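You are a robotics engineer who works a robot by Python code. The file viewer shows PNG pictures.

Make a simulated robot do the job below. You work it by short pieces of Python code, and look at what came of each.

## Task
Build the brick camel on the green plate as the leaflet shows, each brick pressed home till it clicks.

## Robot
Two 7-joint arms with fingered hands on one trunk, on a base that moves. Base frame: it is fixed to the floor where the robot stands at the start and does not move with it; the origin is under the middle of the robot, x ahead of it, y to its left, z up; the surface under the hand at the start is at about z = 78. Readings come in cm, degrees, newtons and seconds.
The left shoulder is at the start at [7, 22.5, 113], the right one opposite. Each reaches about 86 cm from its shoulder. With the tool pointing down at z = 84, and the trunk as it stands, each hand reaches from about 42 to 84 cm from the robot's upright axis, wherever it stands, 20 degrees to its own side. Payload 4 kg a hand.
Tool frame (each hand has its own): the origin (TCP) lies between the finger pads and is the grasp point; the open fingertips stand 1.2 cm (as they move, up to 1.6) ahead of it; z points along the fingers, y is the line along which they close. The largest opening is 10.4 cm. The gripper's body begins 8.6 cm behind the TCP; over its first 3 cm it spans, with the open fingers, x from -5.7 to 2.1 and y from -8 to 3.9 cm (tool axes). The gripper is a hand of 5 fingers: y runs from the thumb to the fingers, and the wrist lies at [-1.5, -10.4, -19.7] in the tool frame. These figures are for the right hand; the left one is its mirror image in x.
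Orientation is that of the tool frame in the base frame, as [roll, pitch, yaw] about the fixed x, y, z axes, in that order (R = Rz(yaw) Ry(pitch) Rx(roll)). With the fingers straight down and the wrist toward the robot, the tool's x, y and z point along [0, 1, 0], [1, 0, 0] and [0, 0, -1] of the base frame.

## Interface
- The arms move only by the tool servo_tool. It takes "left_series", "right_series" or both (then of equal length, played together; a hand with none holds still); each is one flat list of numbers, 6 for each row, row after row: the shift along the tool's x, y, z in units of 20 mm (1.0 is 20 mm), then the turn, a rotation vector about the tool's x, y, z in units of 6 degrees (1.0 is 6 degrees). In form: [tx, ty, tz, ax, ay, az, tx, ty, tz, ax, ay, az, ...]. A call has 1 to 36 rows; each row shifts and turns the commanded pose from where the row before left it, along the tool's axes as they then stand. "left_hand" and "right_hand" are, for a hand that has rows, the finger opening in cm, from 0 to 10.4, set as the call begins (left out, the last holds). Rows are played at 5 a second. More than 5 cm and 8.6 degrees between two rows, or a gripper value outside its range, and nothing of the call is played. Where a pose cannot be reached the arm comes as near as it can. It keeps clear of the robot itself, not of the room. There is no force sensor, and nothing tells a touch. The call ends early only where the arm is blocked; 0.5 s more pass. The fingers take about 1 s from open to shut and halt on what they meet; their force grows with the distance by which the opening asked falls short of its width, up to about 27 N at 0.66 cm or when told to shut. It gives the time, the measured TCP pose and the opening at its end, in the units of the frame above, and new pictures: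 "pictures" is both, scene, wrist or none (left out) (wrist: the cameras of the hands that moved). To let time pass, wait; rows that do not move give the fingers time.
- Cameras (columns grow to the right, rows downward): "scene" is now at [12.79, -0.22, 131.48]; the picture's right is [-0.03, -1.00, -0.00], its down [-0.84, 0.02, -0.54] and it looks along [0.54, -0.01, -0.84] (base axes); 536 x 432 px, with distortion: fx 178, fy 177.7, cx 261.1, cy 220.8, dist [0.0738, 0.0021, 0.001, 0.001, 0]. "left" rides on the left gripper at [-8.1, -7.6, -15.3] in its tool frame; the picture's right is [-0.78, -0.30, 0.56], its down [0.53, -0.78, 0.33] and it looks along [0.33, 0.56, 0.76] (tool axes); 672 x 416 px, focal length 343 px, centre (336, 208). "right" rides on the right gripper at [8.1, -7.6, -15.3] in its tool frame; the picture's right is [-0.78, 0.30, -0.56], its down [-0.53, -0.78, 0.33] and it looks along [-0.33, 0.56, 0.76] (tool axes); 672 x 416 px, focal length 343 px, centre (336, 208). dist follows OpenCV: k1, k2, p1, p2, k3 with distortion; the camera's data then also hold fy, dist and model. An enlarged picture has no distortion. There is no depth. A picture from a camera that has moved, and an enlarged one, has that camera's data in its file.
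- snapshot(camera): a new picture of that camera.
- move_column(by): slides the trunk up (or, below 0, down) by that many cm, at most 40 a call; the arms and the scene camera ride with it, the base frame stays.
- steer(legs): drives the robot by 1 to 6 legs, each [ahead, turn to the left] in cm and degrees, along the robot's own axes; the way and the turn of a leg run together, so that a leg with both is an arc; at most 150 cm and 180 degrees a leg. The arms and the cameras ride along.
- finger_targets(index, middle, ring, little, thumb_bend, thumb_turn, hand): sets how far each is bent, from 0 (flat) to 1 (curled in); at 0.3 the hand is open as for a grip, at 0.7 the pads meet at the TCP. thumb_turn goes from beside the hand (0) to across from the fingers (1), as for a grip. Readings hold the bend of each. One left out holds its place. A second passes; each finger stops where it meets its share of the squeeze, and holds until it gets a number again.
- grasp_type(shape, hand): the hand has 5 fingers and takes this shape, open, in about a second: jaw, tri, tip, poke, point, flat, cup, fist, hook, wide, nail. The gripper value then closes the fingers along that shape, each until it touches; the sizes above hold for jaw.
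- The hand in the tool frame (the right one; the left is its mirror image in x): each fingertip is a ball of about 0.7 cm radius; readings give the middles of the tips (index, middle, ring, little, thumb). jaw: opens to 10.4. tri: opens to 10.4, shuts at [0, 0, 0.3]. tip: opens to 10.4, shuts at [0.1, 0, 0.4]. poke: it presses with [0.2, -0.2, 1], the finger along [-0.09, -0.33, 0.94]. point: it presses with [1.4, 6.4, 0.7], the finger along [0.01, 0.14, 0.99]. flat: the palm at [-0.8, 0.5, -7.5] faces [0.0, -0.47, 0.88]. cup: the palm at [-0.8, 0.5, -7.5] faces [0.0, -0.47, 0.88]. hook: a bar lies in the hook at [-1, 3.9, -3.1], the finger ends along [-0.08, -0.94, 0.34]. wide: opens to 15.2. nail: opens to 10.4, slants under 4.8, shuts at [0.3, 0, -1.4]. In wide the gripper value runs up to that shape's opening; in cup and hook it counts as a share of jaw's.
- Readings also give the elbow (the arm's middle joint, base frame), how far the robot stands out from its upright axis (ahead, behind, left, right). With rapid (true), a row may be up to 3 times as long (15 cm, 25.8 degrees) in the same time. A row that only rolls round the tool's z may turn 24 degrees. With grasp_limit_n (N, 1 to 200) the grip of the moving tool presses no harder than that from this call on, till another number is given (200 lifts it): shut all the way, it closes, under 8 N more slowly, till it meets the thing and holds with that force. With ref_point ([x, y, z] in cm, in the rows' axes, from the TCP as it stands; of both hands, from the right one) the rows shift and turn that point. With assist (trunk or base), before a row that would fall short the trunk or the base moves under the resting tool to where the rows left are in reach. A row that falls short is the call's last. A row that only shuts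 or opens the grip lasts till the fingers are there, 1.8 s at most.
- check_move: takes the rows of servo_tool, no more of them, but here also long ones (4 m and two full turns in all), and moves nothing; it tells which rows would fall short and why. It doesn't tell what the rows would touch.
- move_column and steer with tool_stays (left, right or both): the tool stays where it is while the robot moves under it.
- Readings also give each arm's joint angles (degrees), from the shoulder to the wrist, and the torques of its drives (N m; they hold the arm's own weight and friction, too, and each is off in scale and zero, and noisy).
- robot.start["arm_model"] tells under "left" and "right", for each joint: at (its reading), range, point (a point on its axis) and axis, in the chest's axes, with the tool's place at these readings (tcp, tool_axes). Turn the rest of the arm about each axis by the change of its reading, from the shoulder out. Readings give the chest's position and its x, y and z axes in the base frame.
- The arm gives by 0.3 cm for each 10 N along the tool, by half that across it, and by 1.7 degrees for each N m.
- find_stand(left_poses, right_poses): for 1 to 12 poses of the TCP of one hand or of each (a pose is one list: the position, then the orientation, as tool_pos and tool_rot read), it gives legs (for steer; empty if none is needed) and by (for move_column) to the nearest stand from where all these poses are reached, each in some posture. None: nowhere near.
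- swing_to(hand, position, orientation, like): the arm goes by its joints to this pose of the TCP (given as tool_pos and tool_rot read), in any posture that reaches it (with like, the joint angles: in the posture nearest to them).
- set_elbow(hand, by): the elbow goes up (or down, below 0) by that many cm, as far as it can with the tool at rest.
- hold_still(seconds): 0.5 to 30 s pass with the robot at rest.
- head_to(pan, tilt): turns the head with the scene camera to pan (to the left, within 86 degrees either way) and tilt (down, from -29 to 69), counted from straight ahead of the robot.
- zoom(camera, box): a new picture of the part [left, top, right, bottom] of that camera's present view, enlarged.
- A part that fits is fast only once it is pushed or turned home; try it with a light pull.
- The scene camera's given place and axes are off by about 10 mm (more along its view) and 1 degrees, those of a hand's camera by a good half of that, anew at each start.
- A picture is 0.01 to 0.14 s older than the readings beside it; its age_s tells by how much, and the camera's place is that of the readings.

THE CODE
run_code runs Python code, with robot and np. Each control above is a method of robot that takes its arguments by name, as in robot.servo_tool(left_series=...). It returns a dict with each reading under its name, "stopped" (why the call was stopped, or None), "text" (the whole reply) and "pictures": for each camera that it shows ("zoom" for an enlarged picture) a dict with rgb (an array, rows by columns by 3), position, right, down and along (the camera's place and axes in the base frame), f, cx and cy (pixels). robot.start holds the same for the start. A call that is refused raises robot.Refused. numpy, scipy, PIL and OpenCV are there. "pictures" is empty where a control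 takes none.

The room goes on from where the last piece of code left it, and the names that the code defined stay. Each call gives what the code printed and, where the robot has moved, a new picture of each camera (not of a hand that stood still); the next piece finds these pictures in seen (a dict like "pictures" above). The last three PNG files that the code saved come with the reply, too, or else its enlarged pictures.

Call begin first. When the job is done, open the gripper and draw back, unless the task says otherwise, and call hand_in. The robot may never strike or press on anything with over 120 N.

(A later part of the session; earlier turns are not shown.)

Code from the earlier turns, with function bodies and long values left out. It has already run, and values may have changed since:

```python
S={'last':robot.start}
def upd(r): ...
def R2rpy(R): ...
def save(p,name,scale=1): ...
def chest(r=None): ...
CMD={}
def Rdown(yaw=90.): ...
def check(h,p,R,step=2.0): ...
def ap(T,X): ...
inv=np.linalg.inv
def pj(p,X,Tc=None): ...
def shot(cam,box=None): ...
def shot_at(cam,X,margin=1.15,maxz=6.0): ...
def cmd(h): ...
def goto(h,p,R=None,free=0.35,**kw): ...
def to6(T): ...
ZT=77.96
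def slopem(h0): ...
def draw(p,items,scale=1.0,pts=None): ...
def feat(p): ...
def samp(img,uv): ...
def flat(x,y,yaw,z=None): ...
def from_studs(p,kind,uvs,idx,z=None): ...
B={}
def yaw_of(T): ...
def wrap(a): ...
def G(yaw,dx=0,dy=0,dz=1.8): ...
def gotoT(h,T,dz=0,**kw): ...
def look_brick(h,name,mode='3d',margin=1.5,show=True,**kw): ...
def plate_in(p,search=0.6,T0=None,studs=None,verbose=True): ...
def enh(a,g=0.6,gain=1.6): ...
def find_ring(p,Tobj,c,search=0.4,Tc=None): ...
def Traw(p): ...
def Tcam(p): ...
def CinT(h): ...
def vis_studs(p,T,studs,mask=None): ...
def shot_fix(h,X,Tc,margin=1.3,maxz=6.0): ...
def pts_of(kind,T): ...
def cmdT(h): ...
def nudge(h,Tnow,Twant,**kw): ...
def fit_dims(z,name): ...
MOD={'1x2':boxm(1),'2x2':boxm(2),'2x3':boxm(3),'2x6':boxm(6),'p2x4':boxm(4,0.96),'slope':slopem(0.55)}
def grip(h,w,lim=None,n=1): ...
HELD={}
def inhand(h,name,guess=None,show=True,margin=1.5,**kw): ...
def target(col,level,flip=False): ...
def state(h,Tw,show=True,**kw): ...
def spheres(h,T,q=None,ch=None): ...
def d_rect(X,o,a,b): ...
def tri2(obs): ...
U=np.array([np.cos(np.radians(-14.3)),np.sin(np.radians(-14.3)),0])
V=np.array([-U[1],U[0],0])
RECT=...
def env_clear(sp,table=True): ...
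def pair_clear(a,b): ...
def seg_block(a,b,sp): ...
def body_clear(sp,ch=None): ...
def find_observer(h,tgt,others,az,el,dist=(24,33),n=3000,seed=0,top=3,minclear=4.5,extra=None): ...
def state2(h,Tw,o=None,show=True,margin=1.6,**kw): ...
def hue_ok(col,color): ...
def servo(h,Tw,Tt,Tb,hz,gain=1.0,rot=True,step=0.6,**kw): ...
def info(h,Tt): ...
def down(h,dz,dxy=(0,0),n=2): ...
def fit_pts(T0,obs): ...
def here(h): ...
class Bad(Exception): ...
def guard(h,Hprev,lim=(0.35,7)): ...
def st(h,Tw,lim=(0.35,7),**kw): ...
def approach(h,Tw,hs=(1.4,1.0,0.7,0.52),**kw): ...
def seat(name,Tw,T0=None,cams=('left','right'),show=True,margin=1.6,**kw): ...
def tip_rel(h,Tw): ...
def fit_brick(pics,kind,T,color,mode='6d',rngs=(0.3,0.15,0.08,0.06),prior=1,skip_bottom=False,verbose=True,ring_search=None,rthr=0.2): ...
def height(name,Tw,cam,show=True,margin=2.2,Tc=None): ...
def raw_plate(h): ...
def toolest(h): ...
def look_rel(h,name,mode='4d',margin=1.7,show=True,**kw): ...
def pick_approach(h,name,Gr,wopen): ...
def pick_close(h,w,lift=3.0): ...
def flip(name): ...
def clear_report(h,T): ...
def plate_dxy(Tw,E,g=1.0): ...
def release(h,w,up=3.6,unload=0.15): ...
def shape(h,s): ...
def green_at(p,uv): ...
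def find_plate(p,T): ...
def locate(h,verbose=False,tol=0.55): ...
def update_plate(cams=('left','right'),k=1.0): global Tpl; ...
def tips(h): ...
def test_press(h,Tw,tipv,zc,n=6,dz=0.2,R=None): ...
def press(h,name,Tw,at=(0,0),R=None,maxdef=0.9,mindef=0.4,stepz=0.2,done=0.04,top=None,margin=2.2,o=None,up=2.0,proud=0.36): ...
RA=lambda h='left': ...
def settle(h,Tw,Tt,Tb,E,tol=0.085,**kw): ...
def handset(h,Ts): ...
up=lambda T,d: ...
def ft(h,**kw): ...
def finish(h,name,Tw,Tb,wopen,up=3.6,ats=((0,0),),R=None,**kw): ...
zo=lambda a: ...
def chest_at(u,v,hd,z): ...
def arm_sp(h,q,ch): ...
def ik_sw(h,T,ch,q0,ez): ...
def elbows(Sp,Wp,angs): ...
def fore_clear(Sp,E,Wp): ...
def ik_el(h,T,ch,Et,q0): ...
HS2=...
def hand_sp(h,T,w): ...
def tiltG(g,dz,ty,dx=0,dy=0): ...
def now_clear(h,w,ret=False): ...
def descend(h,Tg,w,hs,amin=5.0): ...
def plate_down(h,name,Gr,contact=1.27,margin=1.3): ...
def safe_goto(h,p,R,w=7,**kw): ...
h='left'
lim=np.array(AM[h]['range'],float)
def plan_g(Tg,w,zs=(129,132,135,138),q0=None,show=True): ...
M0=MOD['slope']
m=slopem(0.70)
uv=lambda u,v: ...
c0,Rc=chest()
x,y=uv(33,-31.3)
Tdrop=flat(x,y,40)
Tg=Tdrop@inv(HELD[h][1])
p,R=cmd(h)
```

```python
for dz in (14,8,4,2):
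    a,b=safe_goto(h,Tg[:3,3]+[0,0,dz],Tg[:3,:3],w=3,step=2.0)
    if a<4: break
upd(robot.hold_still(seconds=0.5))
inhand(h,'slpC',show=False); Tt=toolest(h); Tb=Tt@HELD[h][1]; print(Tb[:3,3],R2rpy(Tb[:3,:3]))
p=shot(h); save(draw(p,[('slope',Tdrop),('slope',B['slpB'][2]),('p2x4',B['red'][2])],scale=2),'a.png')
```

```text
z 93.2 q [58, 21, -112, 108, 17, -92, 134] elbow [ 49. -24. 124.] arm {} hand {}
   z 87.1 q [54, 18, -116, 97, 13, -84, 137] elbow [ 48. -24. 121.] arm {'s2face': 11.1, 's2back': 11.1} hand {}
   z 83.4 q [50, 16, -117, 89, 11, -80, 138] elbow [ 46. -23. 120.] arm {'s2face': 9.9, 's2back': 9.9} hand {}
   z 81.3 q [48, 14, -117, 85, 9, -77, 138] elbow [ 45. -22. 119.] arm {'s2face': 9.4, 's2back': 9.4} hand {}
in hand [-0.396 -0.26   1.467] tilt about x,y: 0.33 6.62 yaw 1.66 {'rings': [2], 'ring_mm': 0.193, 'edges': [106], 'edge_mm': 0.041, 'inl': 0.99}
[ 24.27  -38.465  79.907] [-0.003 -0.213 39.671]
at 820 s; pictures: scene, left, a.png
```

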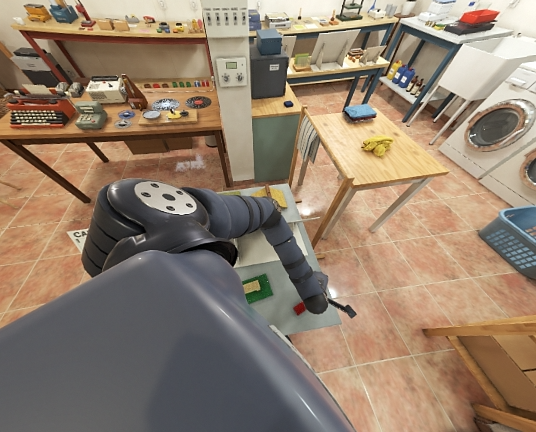

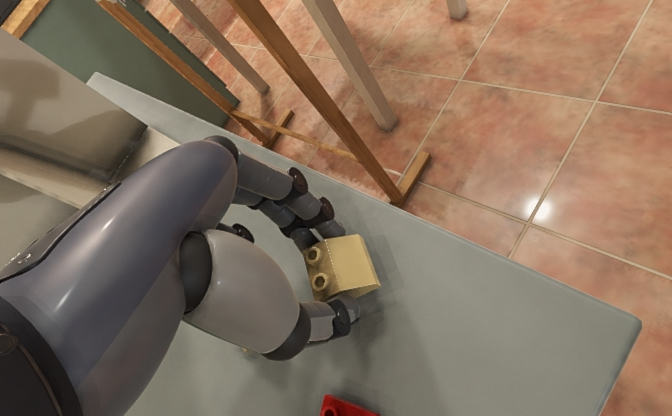

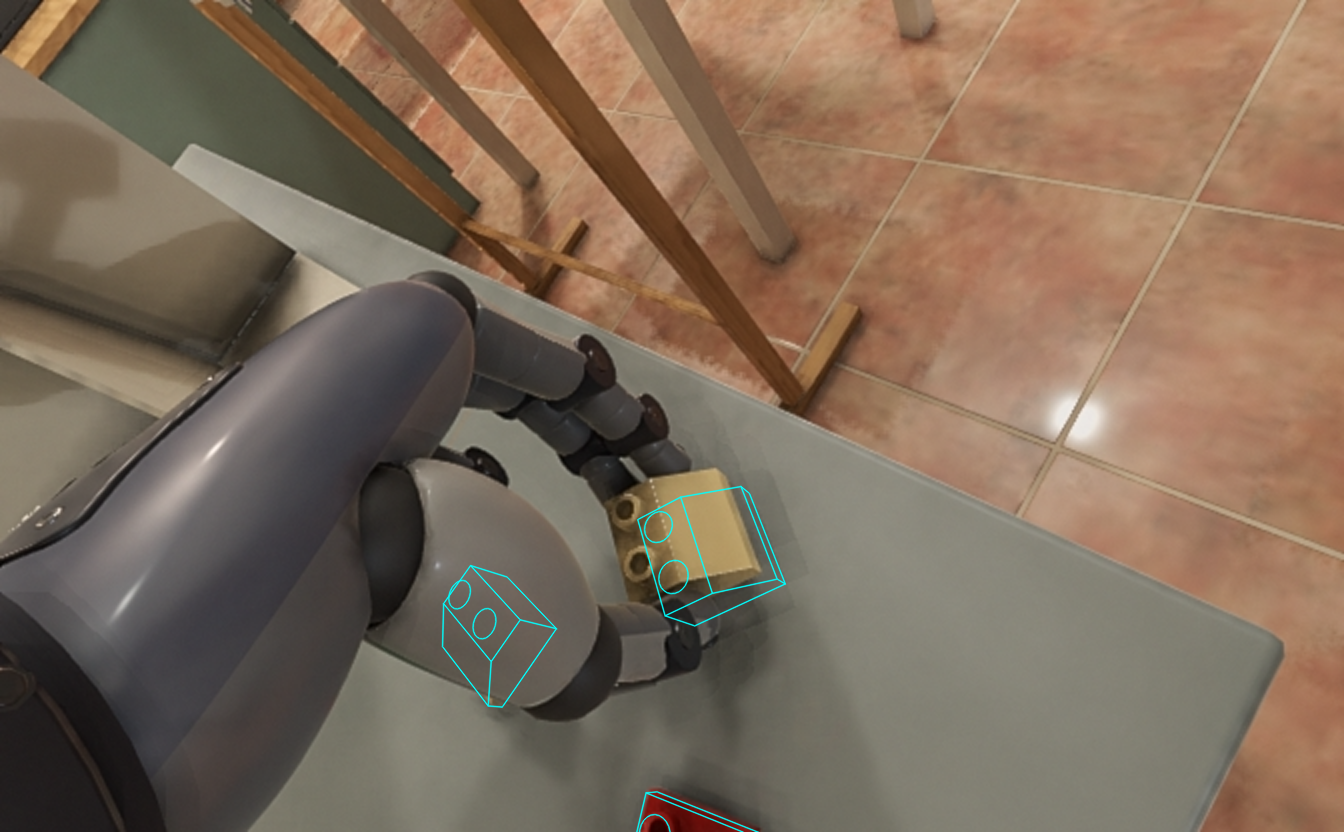

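```python
def set_down(h,wopen,upz=4.5):
    name=HELD[h][0]
    for i in range(2):
        inhand(h,name,show=False); Tt=toolest(h); Tb=Tt@HELD[h][1]; d=Tb[2,3]-ZT
        d=d-0.4 if (i==0 and d>0.6) else d+0.03
        p,R=cmd(h); goto(h,p+[0,0,-d],R,step=0.4,quiet=True,free=0,extra=1); upd(robot.hold_still(seconds=0.5))
    inhand(h,name,show=False); Tt=toolest(h); Tb=Tt@HELD[h][1]; print(Tb[:3,3],R2rpy(Tb[:3,:3]))
    B[name][2]=flat(Tb[0,3],Tb[1,3],yaw_of(Tb))
    grip(h,wopen,n=5); p,R=cmd(h); goto(h,p+[0,0,upz],R,step=0.9,quiet=True,free=0); upd(robot.hold_still(seconds=0.5)); HELD.pop(h)
    return look_rel(h,name,margin=2.0)
set_down(h,4.6);
```

```text
in hand [-0.396 -0.26   1.467] tilt about x,y: 0.34 6.62 yaw 1.67 {'rings': [2], 'ring_mm': 0.168, 'edges': [106], 'edge_mm': 0.035, 'inl': 1.0}
in hand [-0.403 -0.272  1.449] tilt about x,y: 0.50 6.64 yaw 1.65 {'rings': [2], 'ring_mm': 0.193, 'edges': [106], 'edge_mm': 0.032, 'inl': 0.99}
in hand [-0.41  -0.264  1.438] tilt about x,y: 0.01 6.09 yaw 1.63 {'rings': [2], 'ring_mm': 0.176, 'edges': [106], 'edge_mm': 0.038, 'inl': 0.99}
[ 24.343 -38.488  78.007] [-0.352  0.288 39.719]
grip 4.53 [[-0.93, 3.02, 0.39], [0.89, 3.16, 0.4], [0.0, -3.11, 0.33]]
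slpC [ 24.248 -38.366  78.061] 39.9 {'rings': [2], 'ring_mm': 0.144, 'edges': [104], 'edge_mm': 0.06, 'inl': 0.98}
at 828 s; pictures: scene, left, look.png
```

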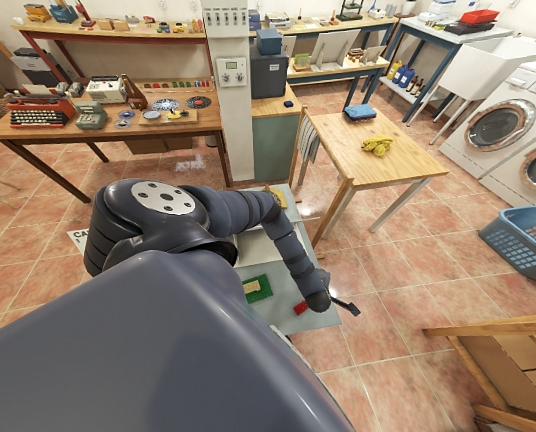

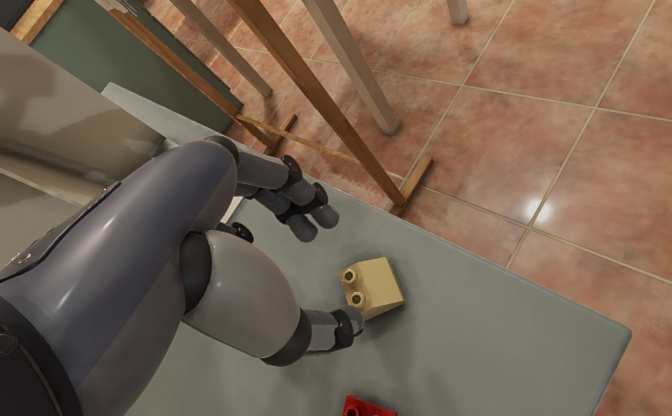

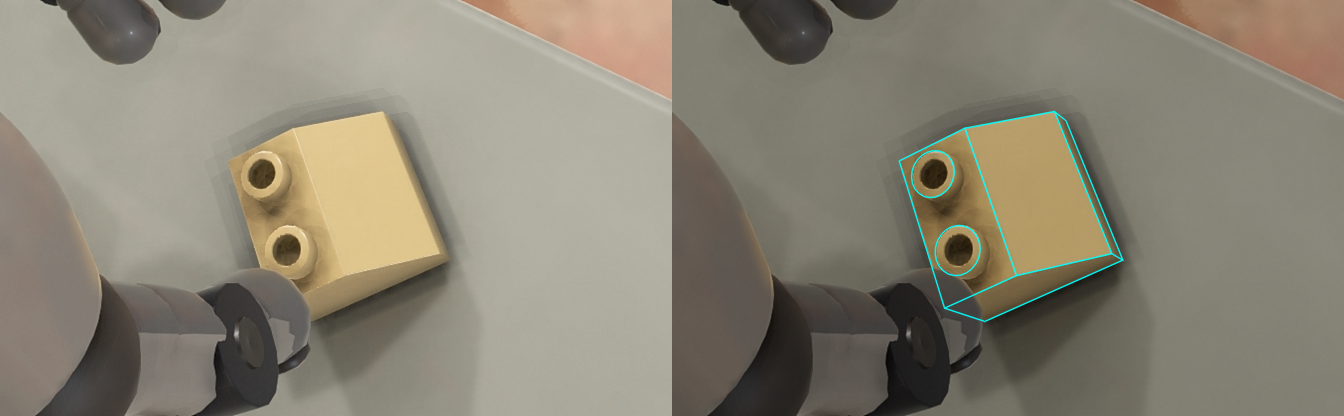

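```python
p,R=cmd(h)
safe_goto(h,[p[0],p[1],100],Rdown(25),w=4.6,step=3)
safe_goto(h,[p[0]+3,p[1]-1,110],Rdown(15),w=4.6,step=3)
safe_goto(h,[45,-43,112],Rdown(10),w=4.6,step=3)
print(HS2)
res=[]
for g0,w in ((90,6.0),(180,4.4),(0,4.4),(270,6.0)):
  rr=[]
  for dg in (-20,-10,0,10,20):
    for ty in (-20,-15,-10,-5,0,5,10,15,20):
        for s in (-0.8,-0.4,0,0.4,0.8):
            if g0 in (90,270) and abs(s)>0.4: continue
            ww=w+abs(dg)*0.035
            Tg=B['head'][2]@(tiltG(g0+dg,1.7,ty,dy=s) if g0 in (90,270) else tiltG(g0+dg,1.7,ty,dx=s))
            c=env_clear(hand_sp(h,Tg,ww),False); rr.append((round(min(c.values()),2),g0,dg,ty,s,min(c,key=c.get)))
  rr.sort(reverse=True); print(rr[:4]); print([r for r in rr if r[2]==0][:3])
```

```text
z 99.8 q [70, 23, -114, 118, 24, -91, 120] elbow [ 51. -26. 130.] arm {} hand {}
   z 110.2 q [83, 33, -108, 130, 35, -86, 106] elbow [ 56. -24. 137.] arm {} hand {}
   z 112.2 q [93, 62, -112, 122, 43, -57, 74] elbow [ 65. -11. 141.] arm {} hand {}
[[ -2.6   3.6  -2.8   1.2]
 [ -4.3   3.   -3.8   1.1]
 [ -2.6   1.2  -3.2   1. ]
 [ -4.2   0.8  -4.2   1. ]
 [ -2.7   3.5  -5.5   1.2]
 [ -4.4   2.8  -6.5   1.2]
 [ -3.6   1.   -8.5   2.2]
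 [  0.    1.5  -7.8   2.4]
 [  0.   -3.5  -7.    2.4]
 [ -1.5  -2.  -10.5   4.2]
 [ -1.5  -6.5 -15.    4.4]
 [ -1.5 -10.4 -19.7   4.8]
 [  8.6  -8.2 -16.5   2.8]
 [  3.5  -8.5 -17.    2. ]]
[(0.21, 90, -20, 5, 0, 'ridge2'), (0.06, 90, -20, 5, -0.4, 's2face'), (-0.11, 90, -20, 0, -0.4, 'ridge'), (-0.19, 90, -20, 5, 0.4, 'ridge2')]
[(-0.48, 90, 0, 20, -0.4, 's2face'), (-0.73, 90, 0, 0, -0.4, 'ridge'), (-0.76, 90, 0, 20, 0, 's2face')]
[(1.49, 180, 20, -5, -0.8, 'roofL'), (1.4, 180, 20, -10, -0.4, 'roofL'), (1.38, 180, 20, -10, -0.8, 's2face'), (1.35, 180, 20, 0, -0.8, 'roofL')]
[(0.88, 180, 0, -5, -0.8, 'roofL'), (0.59, 180, 0, -5, -0.4, 'roofL'), (0.58, 180, 0, -10, 0, 's2face')]
[(1.88, 0, 20, 15, 0, 'roofL'), (1.82, 0, 20, 20, 0, 's2face'), (1.8, 0, 20, 20, 0.4, 'roofL'), (1.77, 0, 20, 15, -0.4, 's2face')]
[(1.27, 0, 0, 10, -0.8, 's2face'), (1.21, 0, 0, 20, -0.4, 's2face'), (1.17, 0, 0, 15, -0.4, 'roofL')]
[(2.25, 270, -20, 5, -0.4, 's2face'), (2.16, 270, -20, 5, 0, 'roofR'), (2.04, 270, -20, 0, 0, 's2face'), (2.0, 270, -20, 0, 0.4, 'roofR')]
[(1.16, 270, 0, 0, -0.4, 'roofR'), (1.09, 270, 0, -5, -0.4, 's2face'), (1.0, 270, 0, 5, -0.4, 'roofR')]
at 834 s; pictures: scene, left
```

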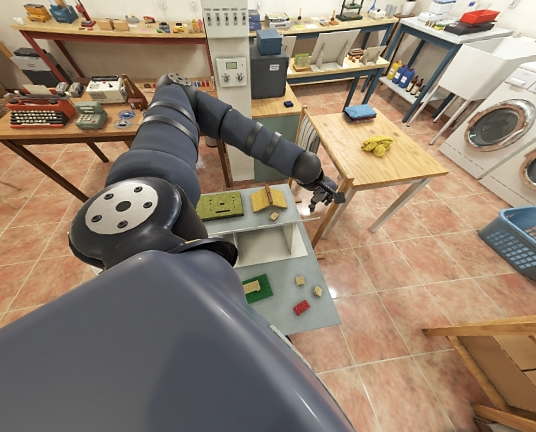

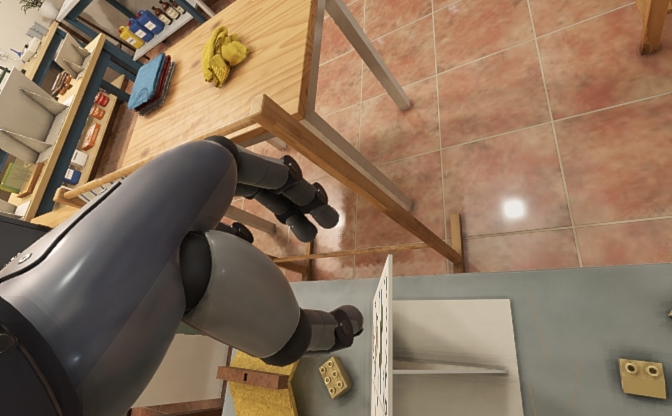

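```python
Gr=tiltG(188,1.7,-3,dx=-0.6)
Tg=B['head'][2]@Gr
print(Tg[:3,3],R2rpy(Tg[:3,:3]),{k:round(v,1) for k,v in env_clear(hand_sp(h,Tg,4.5),False).items() if v<6})
plan_g(Tg,4.5,zs=(132,135,138,141),q0=[62,29,-127,43,72,-59,137])
safe_goto(h,[64,-41,112],Rdown(40),w=4.6,step=3)
safe_goto(h,[Tg[0,3],Tg[1,3],108],Rdown(70),w=4.6,step=3)
print(check(h,Tg[:3,3]+[0,0,22],Tg[:3,:3]))
print(check(h,Tg[:3,3]+[0,0,0],Tg[:3,:3]))
```

```text
[ 67.068 -38.918  79.66 ] [180.      3.    119.711] {'s2face': 2.2, 'roofL': 1.0, 'roofR': 1.7, 'ridge': 2.0, 'ridge2': 1.5}
  z 132 ([77.0, 33.0, -140.0, 61.0, 79.0, -62.0, 151.0], [57.0, -23.0, 124.0], 'arm 2.6 mg 7 e 0.02')
  z 135 ([70.0, 32.0, -134.0, 53.0, 76.0, -62.0, 148.0], [56.0, -23.0, 124.0], 'arm 2.6 mg 13 e 0.02')
  z 138 ([62.0, 29.0, -127.0, 44.0, 74.0, -61.0, 145.0], [54.0, -22.0, 123.0], 'arm 2.6 mg 20 e 0.03')
  z 141 ([55.0, 24.0, -121.0, 30.0, 72.0, -59.0, 138.0], [51.0, -22.0, 122.0], 'arm 2.6 mg 26 e 0.04')
   z 112.2 q [91, 75, -109, 108, 47, -58, 75] elbow [ 66.  -3. 141.] arm {} hand {}
   z 108.0 q [84, 69, -108, 103, 44, -73, 104] elbow [ 66.  -6. 140.] arm {} hand {}
every row is in reach
left fingertips at the last pose, as now bent (base frame): [[70.2, -38.2, 101.4], [69.4, -36.6, 101.3], [65.1, -36.8, 107.1], [64.5, -35.9, 107.7], [64.4, -40.4, 101.4]]
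every row is in reach
left fingertips at the last pose, as now bent (base frame): [[70.1, -38.2, 79.4], [69.3, -36.6, 79.3], [65.1, -36.8, 85.1], [64.4, -35.9, 85.7], [64.4, -40.4, 79.5]]
at 838 s; pictures: scene, left
```

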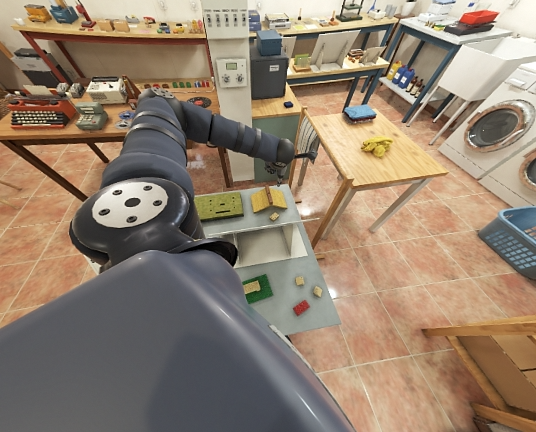

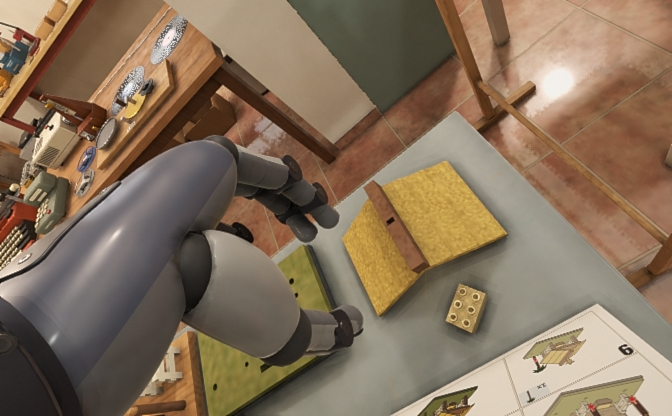

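```python
from PIL import Image, ImageDraw
def overlay(p,scale=2,names=('head',),extra=None):
    im=Image.fromarray(draw(p,[(B[n][0],B[n][2]) for n in names],scale=scale)); d=ImageDraw.Draw(im)
    for k,(o,a,b) in RECT.items():
        if k in('s1face','s2back'): continue
        P=[o,o+a,o+a+b,o+b,o]; t=np.linspace(0,1,30)[:,None]
        for i in range(4):
            X=P[i]+(P[i+1]-P[i])*t; Tc=Tcam(p); ok=((X-Tc[:3,3])@Tc[:3,2])>2
            if ok.sum()<2: continue
            q=pj(p,X[ok])*scale; d.line([tuple(x) for x in q],fill=(255,0,255),width=1)
    return np.array(im)
safe_goto(h,Tg[:3,3]+[0,0,22],Tg[:3,:3],w=4.6,step=3)
r=upd(robot.move_column(by=-3)); CMD.clear()
p1=shot(h)
ok=descend(h,Tg,4.5,(15,12)); upd(robot.hold_still(seconds=0.5))
p2=shot(h); save(overlay(p1),'a.png'); save(overlay(p2),'b.png')
```

```text
z 101.7 q [75, 53, -105, 81, 58, -90, 144] elbow [ 63. -15. 136.] arm {} hand {}
   z 94.6 q [71, 49, -105, 75, 57, -85, 145] elbow [ 62. -16. 131.] arm {'s2face': 10.5, 's2back': 10.5} hand {}
   z 91.4 q [67, 46, -105, 70, 56, -82, 145] elbow [ 61. -17. 129.] arm {'s2face': 8.5, 's2back': 8.5} hand {'ridge': 4.5, 'ridge2': 4.6}
at 844 s; pictures: scene, right, left, a.png, b.png
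```

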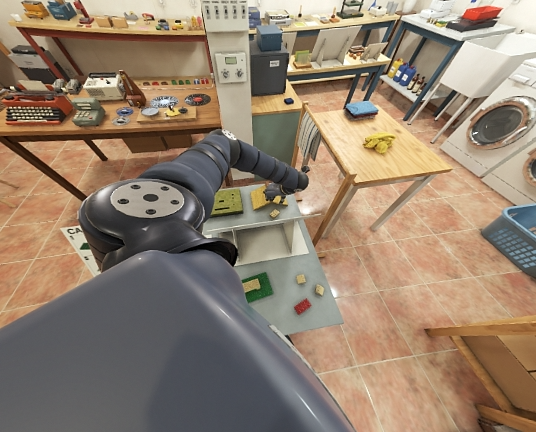

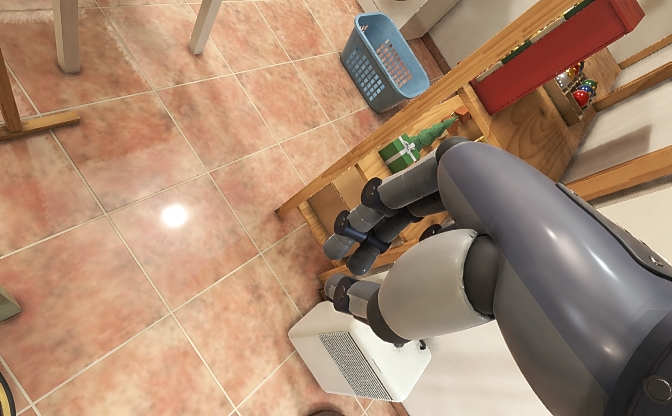

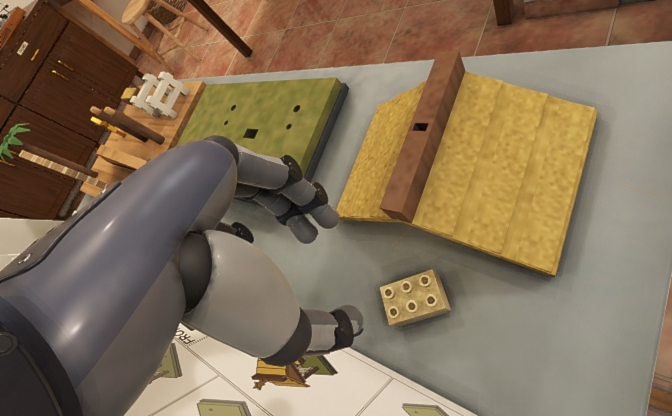

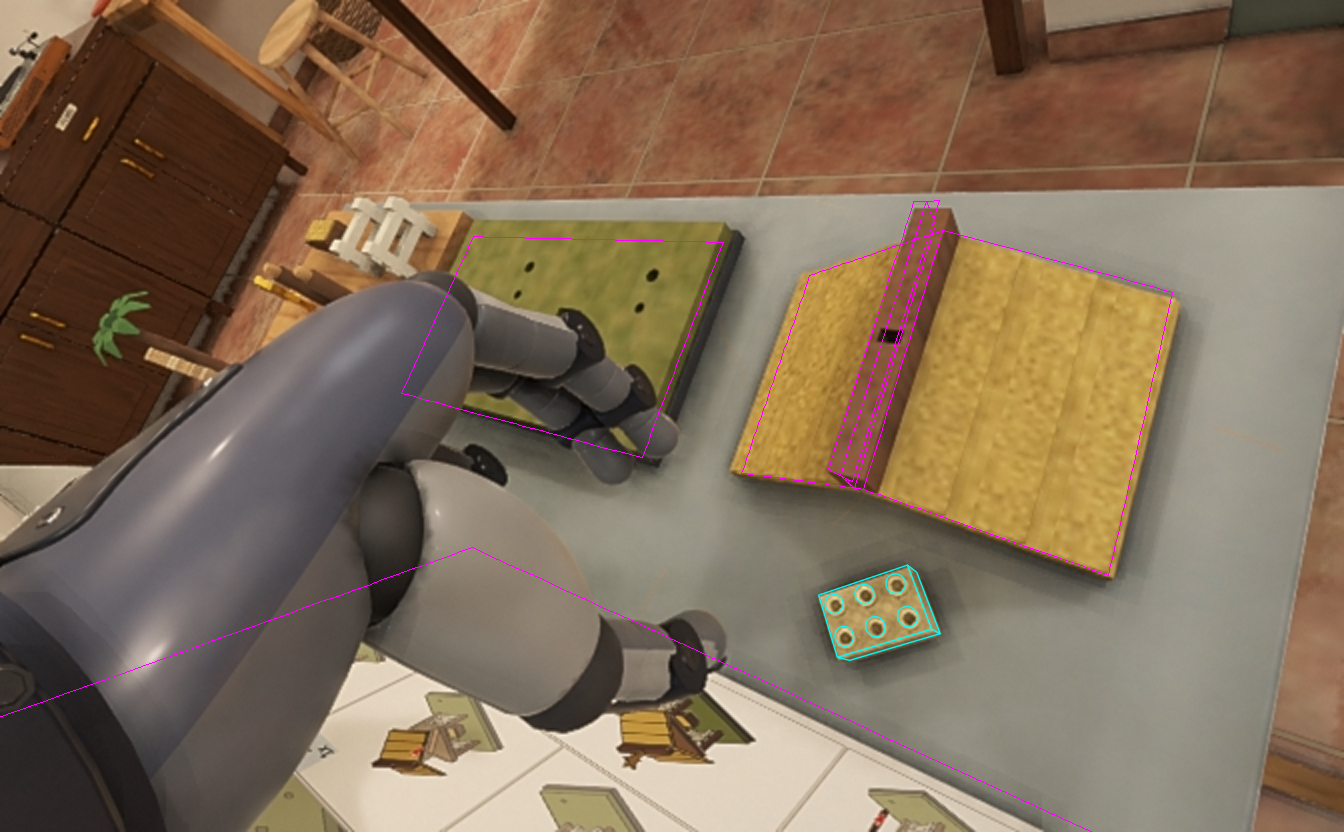

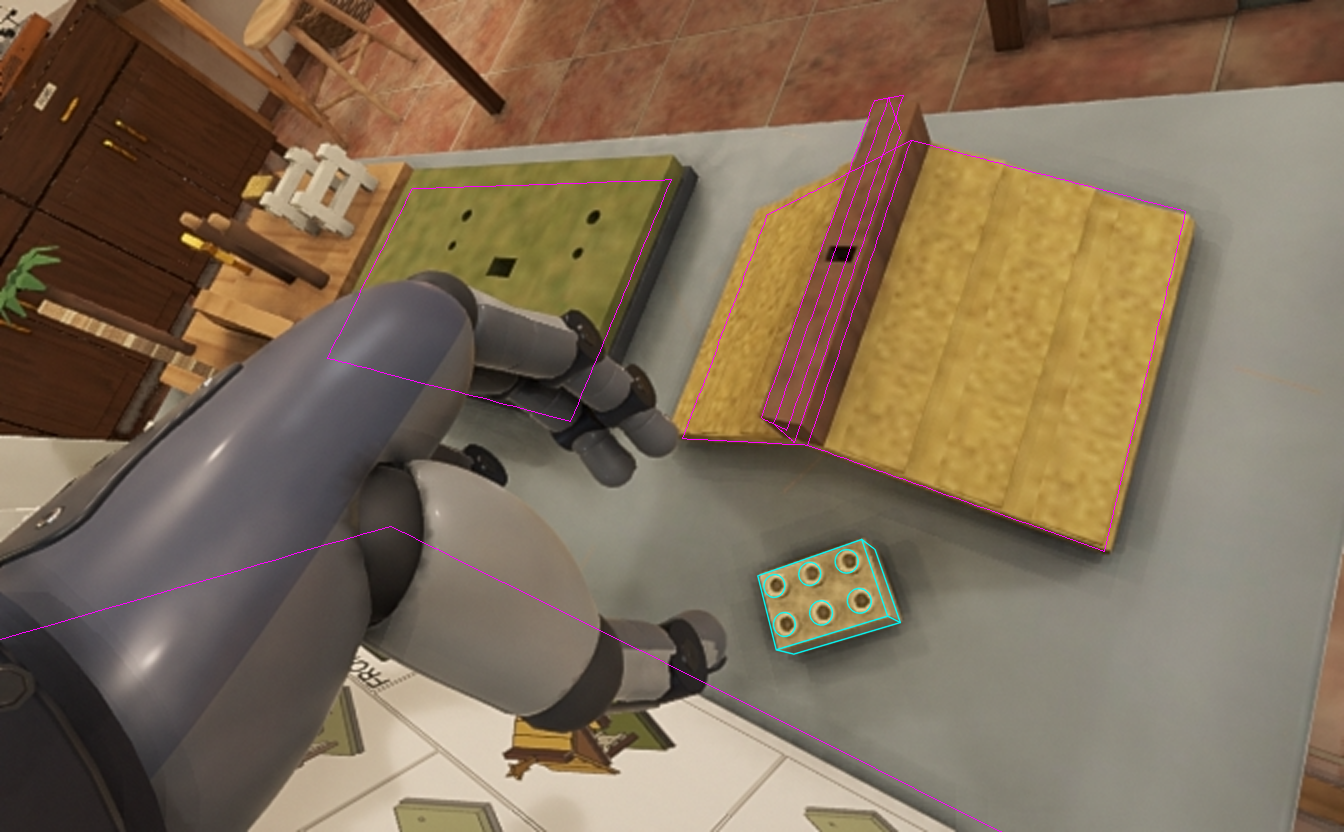

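```python
Tt,T=look_rel(h,'head',margin=2.2,ring_search=0.5,show=False)
Tg=B['head'][2]@Gr
def best_off(dz,w=4.5):
    out=[]
    for du in np.arange(-2.0,0.6,0.2):
        T=up(Tg,dz); T[:3,3]+=U*du; c=env_clear(hand_sp(h,T,w),False)
        wr=ap(T,[1.5,-10.4,-19.7])[0]
        out.append((min(min(v for k,v in c.items() if k[0]!='s'),c['s2face']-1.0),du))
    return max(out)
for dz in (9,7,5.5,4.2,3.2):
    c,du=best_off(dz); print(dz,round(c,1),round(du,1))
    a,b=safe_goto(h,Tg[:3,3]+U*du+[0,0,dz],Tg[:3,:3],w=4.5,step=1.0)
    if a<2.3: break
upd(robot.hold_still(seconds=0.5))
Tt,T=look_rel(h,'head',margin=2.2,ring_search=0.5)
save(overlay(shot(h)),'a.png')
save(shot_at('scene',np.array([[60,-45,78],[75,-32,78],[55,-45,110],[70,-30,110]]),1.3),'b.png',2)
```

```text
head [ 67.315 -39.607  78.112] -68.4 {'rings': [6], 'ring_mm': 0.08, 'edges': [141], 'edge_mm': 0.068, 'inl': 0.96}
9 3.9 -2.0
   z 88.8 q [64, 44, -105, 69, 55, -81, 148] elbow [ 60. -18. 127.] arm {'s2face': 5.4, 's2back': 5.4} hand {'s2face': 5.1, 's2back': 5.2, 'roofL': 5.9, 'roofR': 5.9, 'ridge': 3.9, 'ridge2': 4.0}
7 3.2 -1.8
   z 86.8 q [63, 42, -107, 65, 56, -78, 147] elbow [ 59. -18. 126.] arm {'s2face': 4.7, 's2back': 5.0} hand {'s2face': 4.4, 's2back': 4.9, 'roofL': 4.3, 'roofR': 4.3, 'ridge': 3.1, 'ridge2': 3.1}
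5.5 2.6 -1.6
   z 85.2 q [61, 40, -106, 62, 55, -76, 148] elbow [ 58. -18. 125.] arm {'s2face': 3.8, 's2back': 4.5} hand {'s2face': 3.5, 's2back': 4.3, 'roofL': 3.7, 'roofR': 3.7, 'ridge': 2.8, 'ridge2': 2.8}
4.2 2.1 -1.2
   z 83.9 q [60, 38, -106, 58, 55, -74, 146] elbow [ 57. -19. 124.] arm {'s2face': 3.6, 's2back': 4.7} hand {'s2face': 3.3, 's2back': 4.7, 'roofL': 2.9, 'roofR': 2.9, 'ridge': 2.1, 'ridge2': 2.1}
3.2 1.9 -1.0
   z 82.8 q [58, 37, -106, 54, 56, -73, 145] elbow [ 57. -19. 124.] arm {'s2face': 3.2, 's2back': 4.5} hand {'s2face': 2.9, 's2back': 5.1, 'roofL': 2.3, 'roofR': 2.5, 'ridge': 2.0, 'ridge2': 2.2}
head [ 67.401 -39.522  77.996] -68.5 {'rings': [6], 'ring_mm': 0.106, 'edges': [140], 'edge_mm': 0.081, 'inl': 0.99}
at 850 s; pictures: scene, left, look.png, a.png, b.png
```

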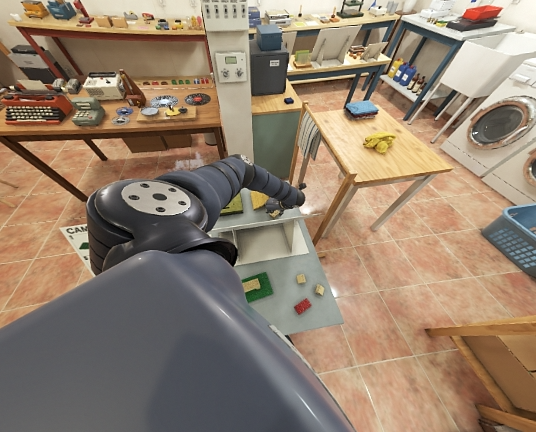

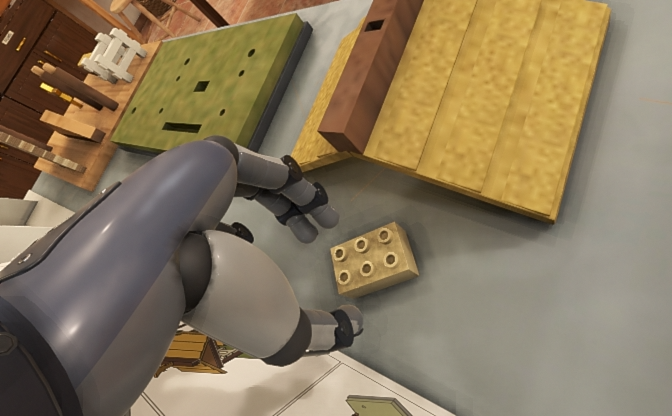

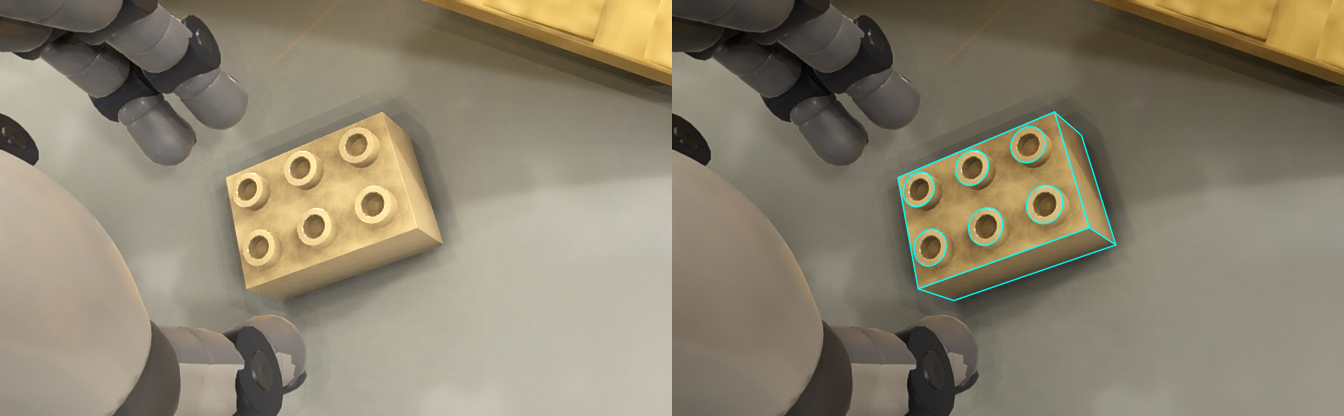

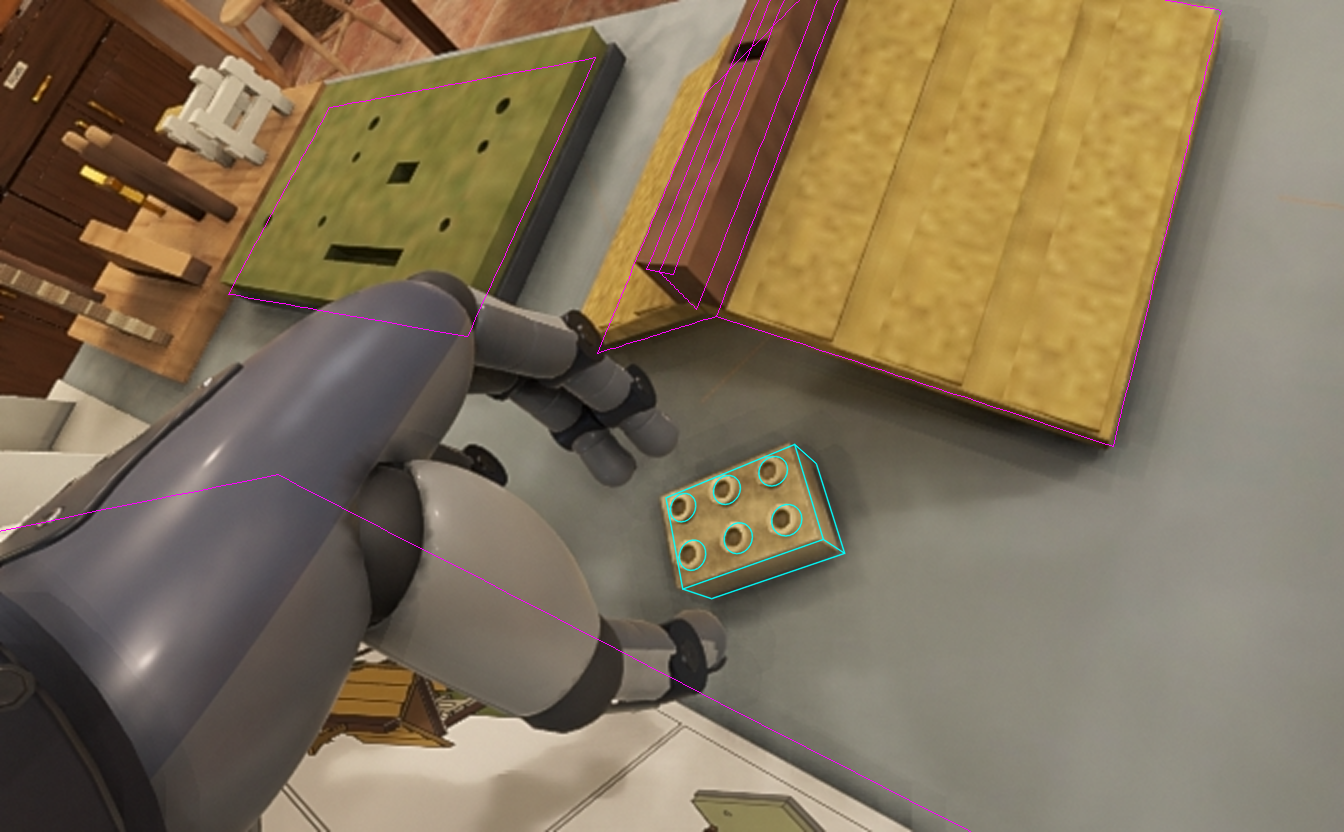

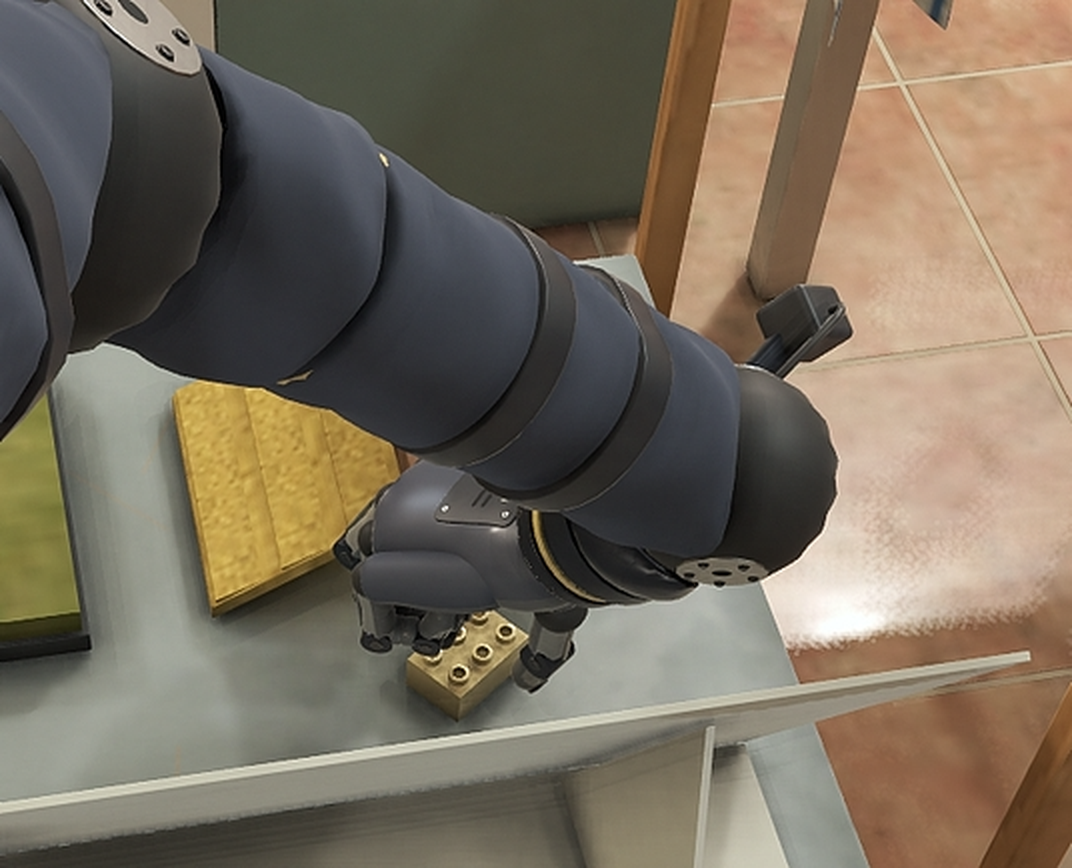

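```python
Tg=T@Gr
for dz,du in ((2.2,-0.4),(1.1,-0.15),(0,-0.1)):
    Tw_=up(Tg,dz); Tw_[:3,3]+=U*du
    nudge(h,Tt,Tw_,step=0.6,extra=1,quiet=True); upd(robot.hold_still(seconds=0.5)); now_clear(h,4.5)
    Tt,T=look_rel(h,'head'); Tg=T@Gr; print('  off',to6(inv(Tg)@Tt).round(2), S['last'][h+'_joint torques'])
HELD[h]=('head',inv(Tt)@T)
save(overlay(shot(h)),'a.png')
```

```text
z 81.9 q [57, 35, -105, 50, 56, -71, 142] elbow [ 56. -19. 123.] arm {'s2face': 3.4, 's2back': 4.7} hand {'s2face': 3.0, 's2back': 5.9, 'roofL': 1.5, 'roofR': 1.9, 'ridge': 1.3, 'ridge2': 1.6}
head [ 67.33  -39.617  78.012] -68.4 {'rings': [6], 'ring_mm': 0.083, 'edges': [141], 'edge_mm': 0.07, 'inl': 0.97}
  off [ 0.2  -0.29 -2.26  0.1   0.26  0.25] [14.18, 6.1, 2.26, 1.59, -0.53, -0.67, -0.04]
   z 80.8 q [56, 34, -105, 46, 56, -69, 142] elbow [ 55. -19. 122.] arm {'s2face': 3.1, 's2back': 4.3} hand {'s2face': 2.7, 'roofL': 0.9, 'roofR': 1.7, 'ridge': 1.2, 'ridge2': 1.3}
head [ 67.39  -39.557  77.898] -68.3 {'rings': [6], 'ring_mm': 0.102, 'edges': [141], 'edge_mm': 0.068, 'inl': 0.97}
  off [-0.05 -0.26 -1.19  0.08 -0.24  0.22] [14.46, 6.25, 2.01, 1.47, -0.53, -0.68, -0.07]
   z 79.6 q [54, 32, -104, 42, 56, -67, 141] elbow [ 54. -20. 121.] arm {'s2face': 2.5, 's2back': 3.6} hand {'s2face': 2.2, 'roofL': 1.0, 'roofR': 1.9, 'ridge': 2.1, 'ridge2': 1.7}
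head [ 67.39  -39.574  78.011] -68.4 {'rings': [6], 'ring_mm': 0.072, 'edges': [141], 'edge_mm': 0.074, 'inl': 0.96}
  off [ 0.16  0.11  0.1  -0.03 -0.22 -0.35] [14.35, 5.63, 1.68, 1.43, -0.49, -0.7, -0.04]
at 854 s; pictures: scene, left, look.png, a.png
```

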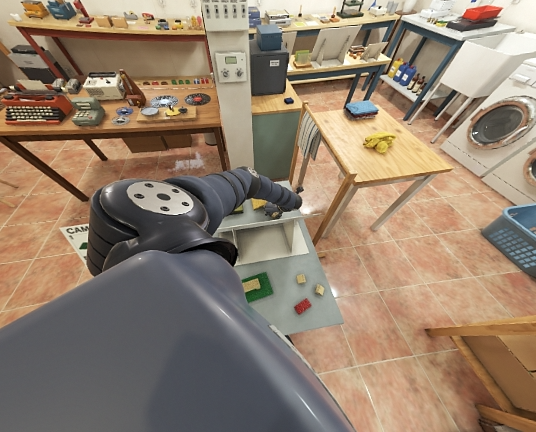

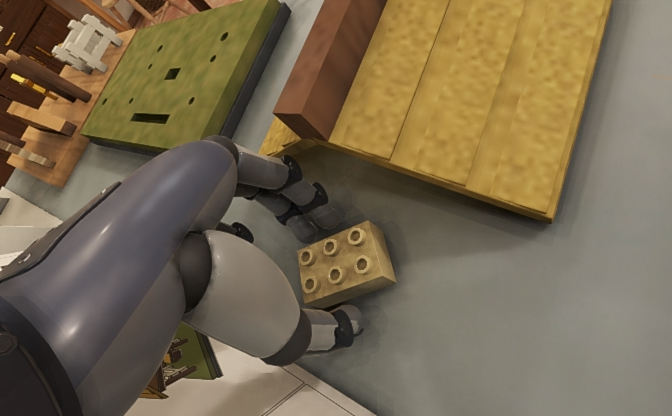

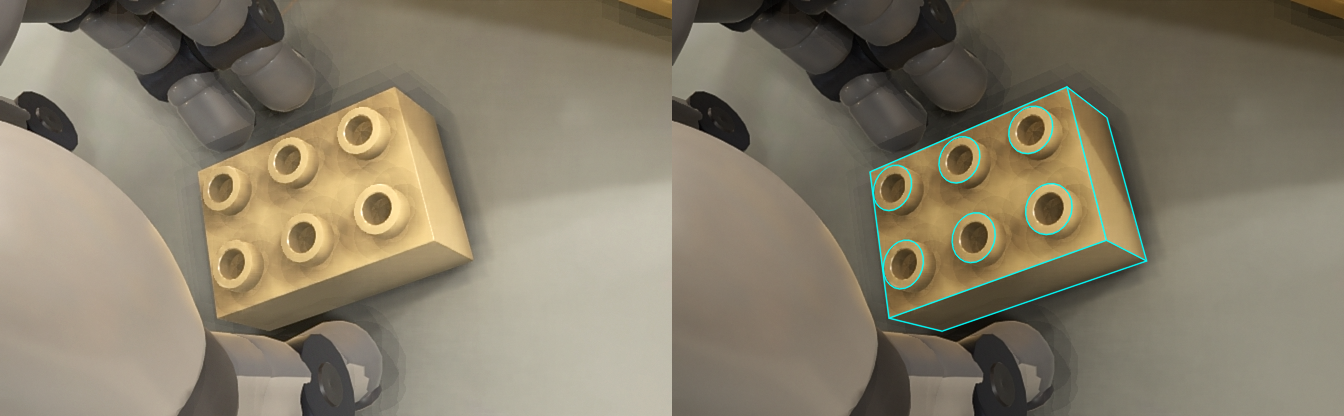

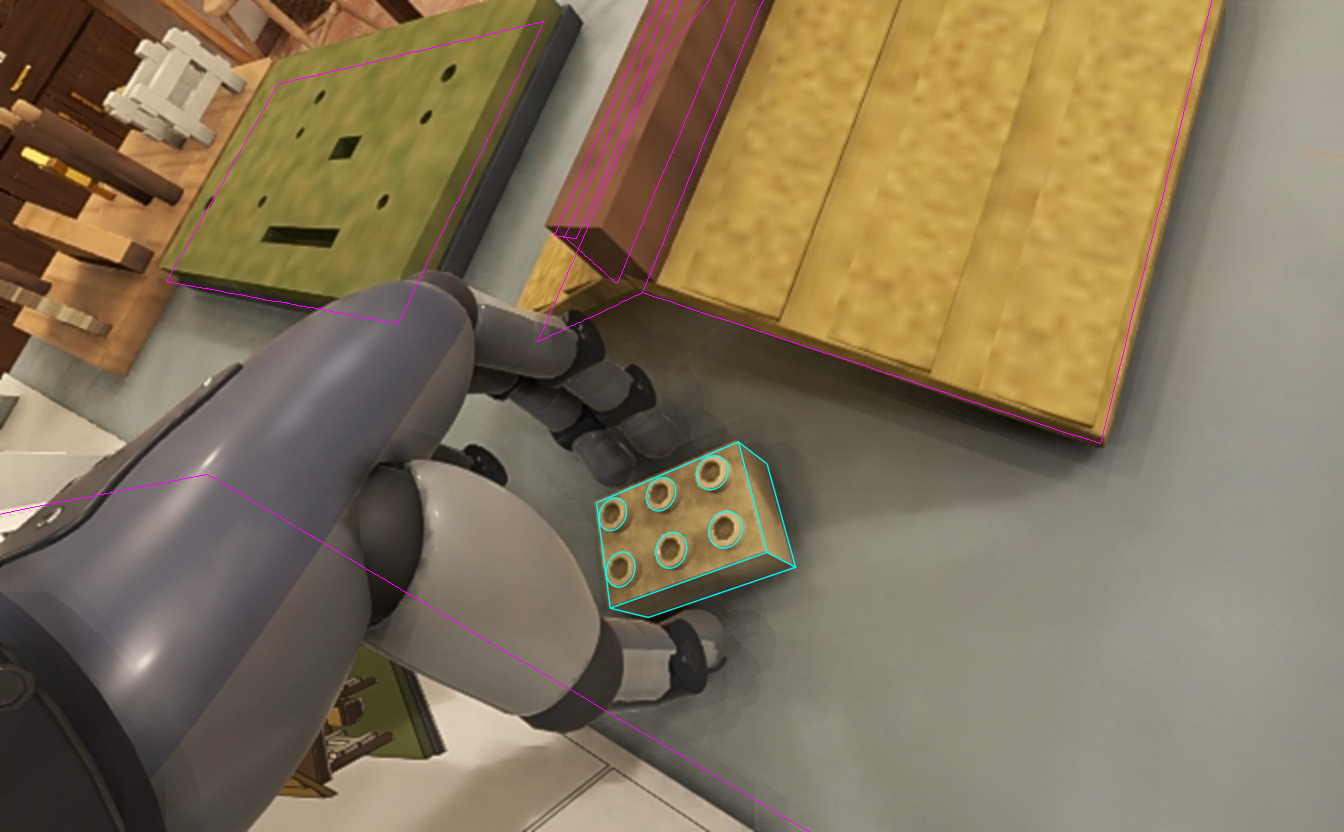

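```python
grip(h,2.75,200,n=5)
inhand(h,'head',guess=inv(tiltG(182,1.8,-3,dx=-0.6)),ring_search=0.5,show=False)
p,R=cmd(h); goto(h,p+[0,0,1.0]-U*0.25,R,step=0.5,quiet=True,free=0); upd(robot.hold_still(seconds=0.5))
inhand(h,'head',ring_search=0.5); now_clear(h,3)
```

```text
grip 3.0 [[-0.89, 1.95, 0.24], [0.79, 2.14, 0.43], [0.03, -2.18, 0.33]]
in hand [-0.637 -0.135  1.581] tilt about x,y: 0.06 3.89 yaw -175.38 {'rings': [6], 'ring_mm': 0.071, 'edges': [119], 'edge_mm': 0.031, 'inl': 0.97}
in hand [-0.557 -0.147  1.677] tilt about x,y: 0.54 6.08 yaw -176.18 {'rings': [6], 'ring_mm': 0.09, 'edges': [117], 'edge_mm': 0.033, 'inl': 0.97}
   z 80.7 q [56, 33, -106, 45, 58, -68, 142] elbow [ 55. -20. 122.] arm {'s2face': 2.8, 's2back': 4.0} hand {'s2face': 2.7, 'roofL': 1.6, 'roofR': 2.1, 'ridge': 1.7, 'ridge2': 1.6}
at 858 s; pictures: scene, left, inhand.png
```

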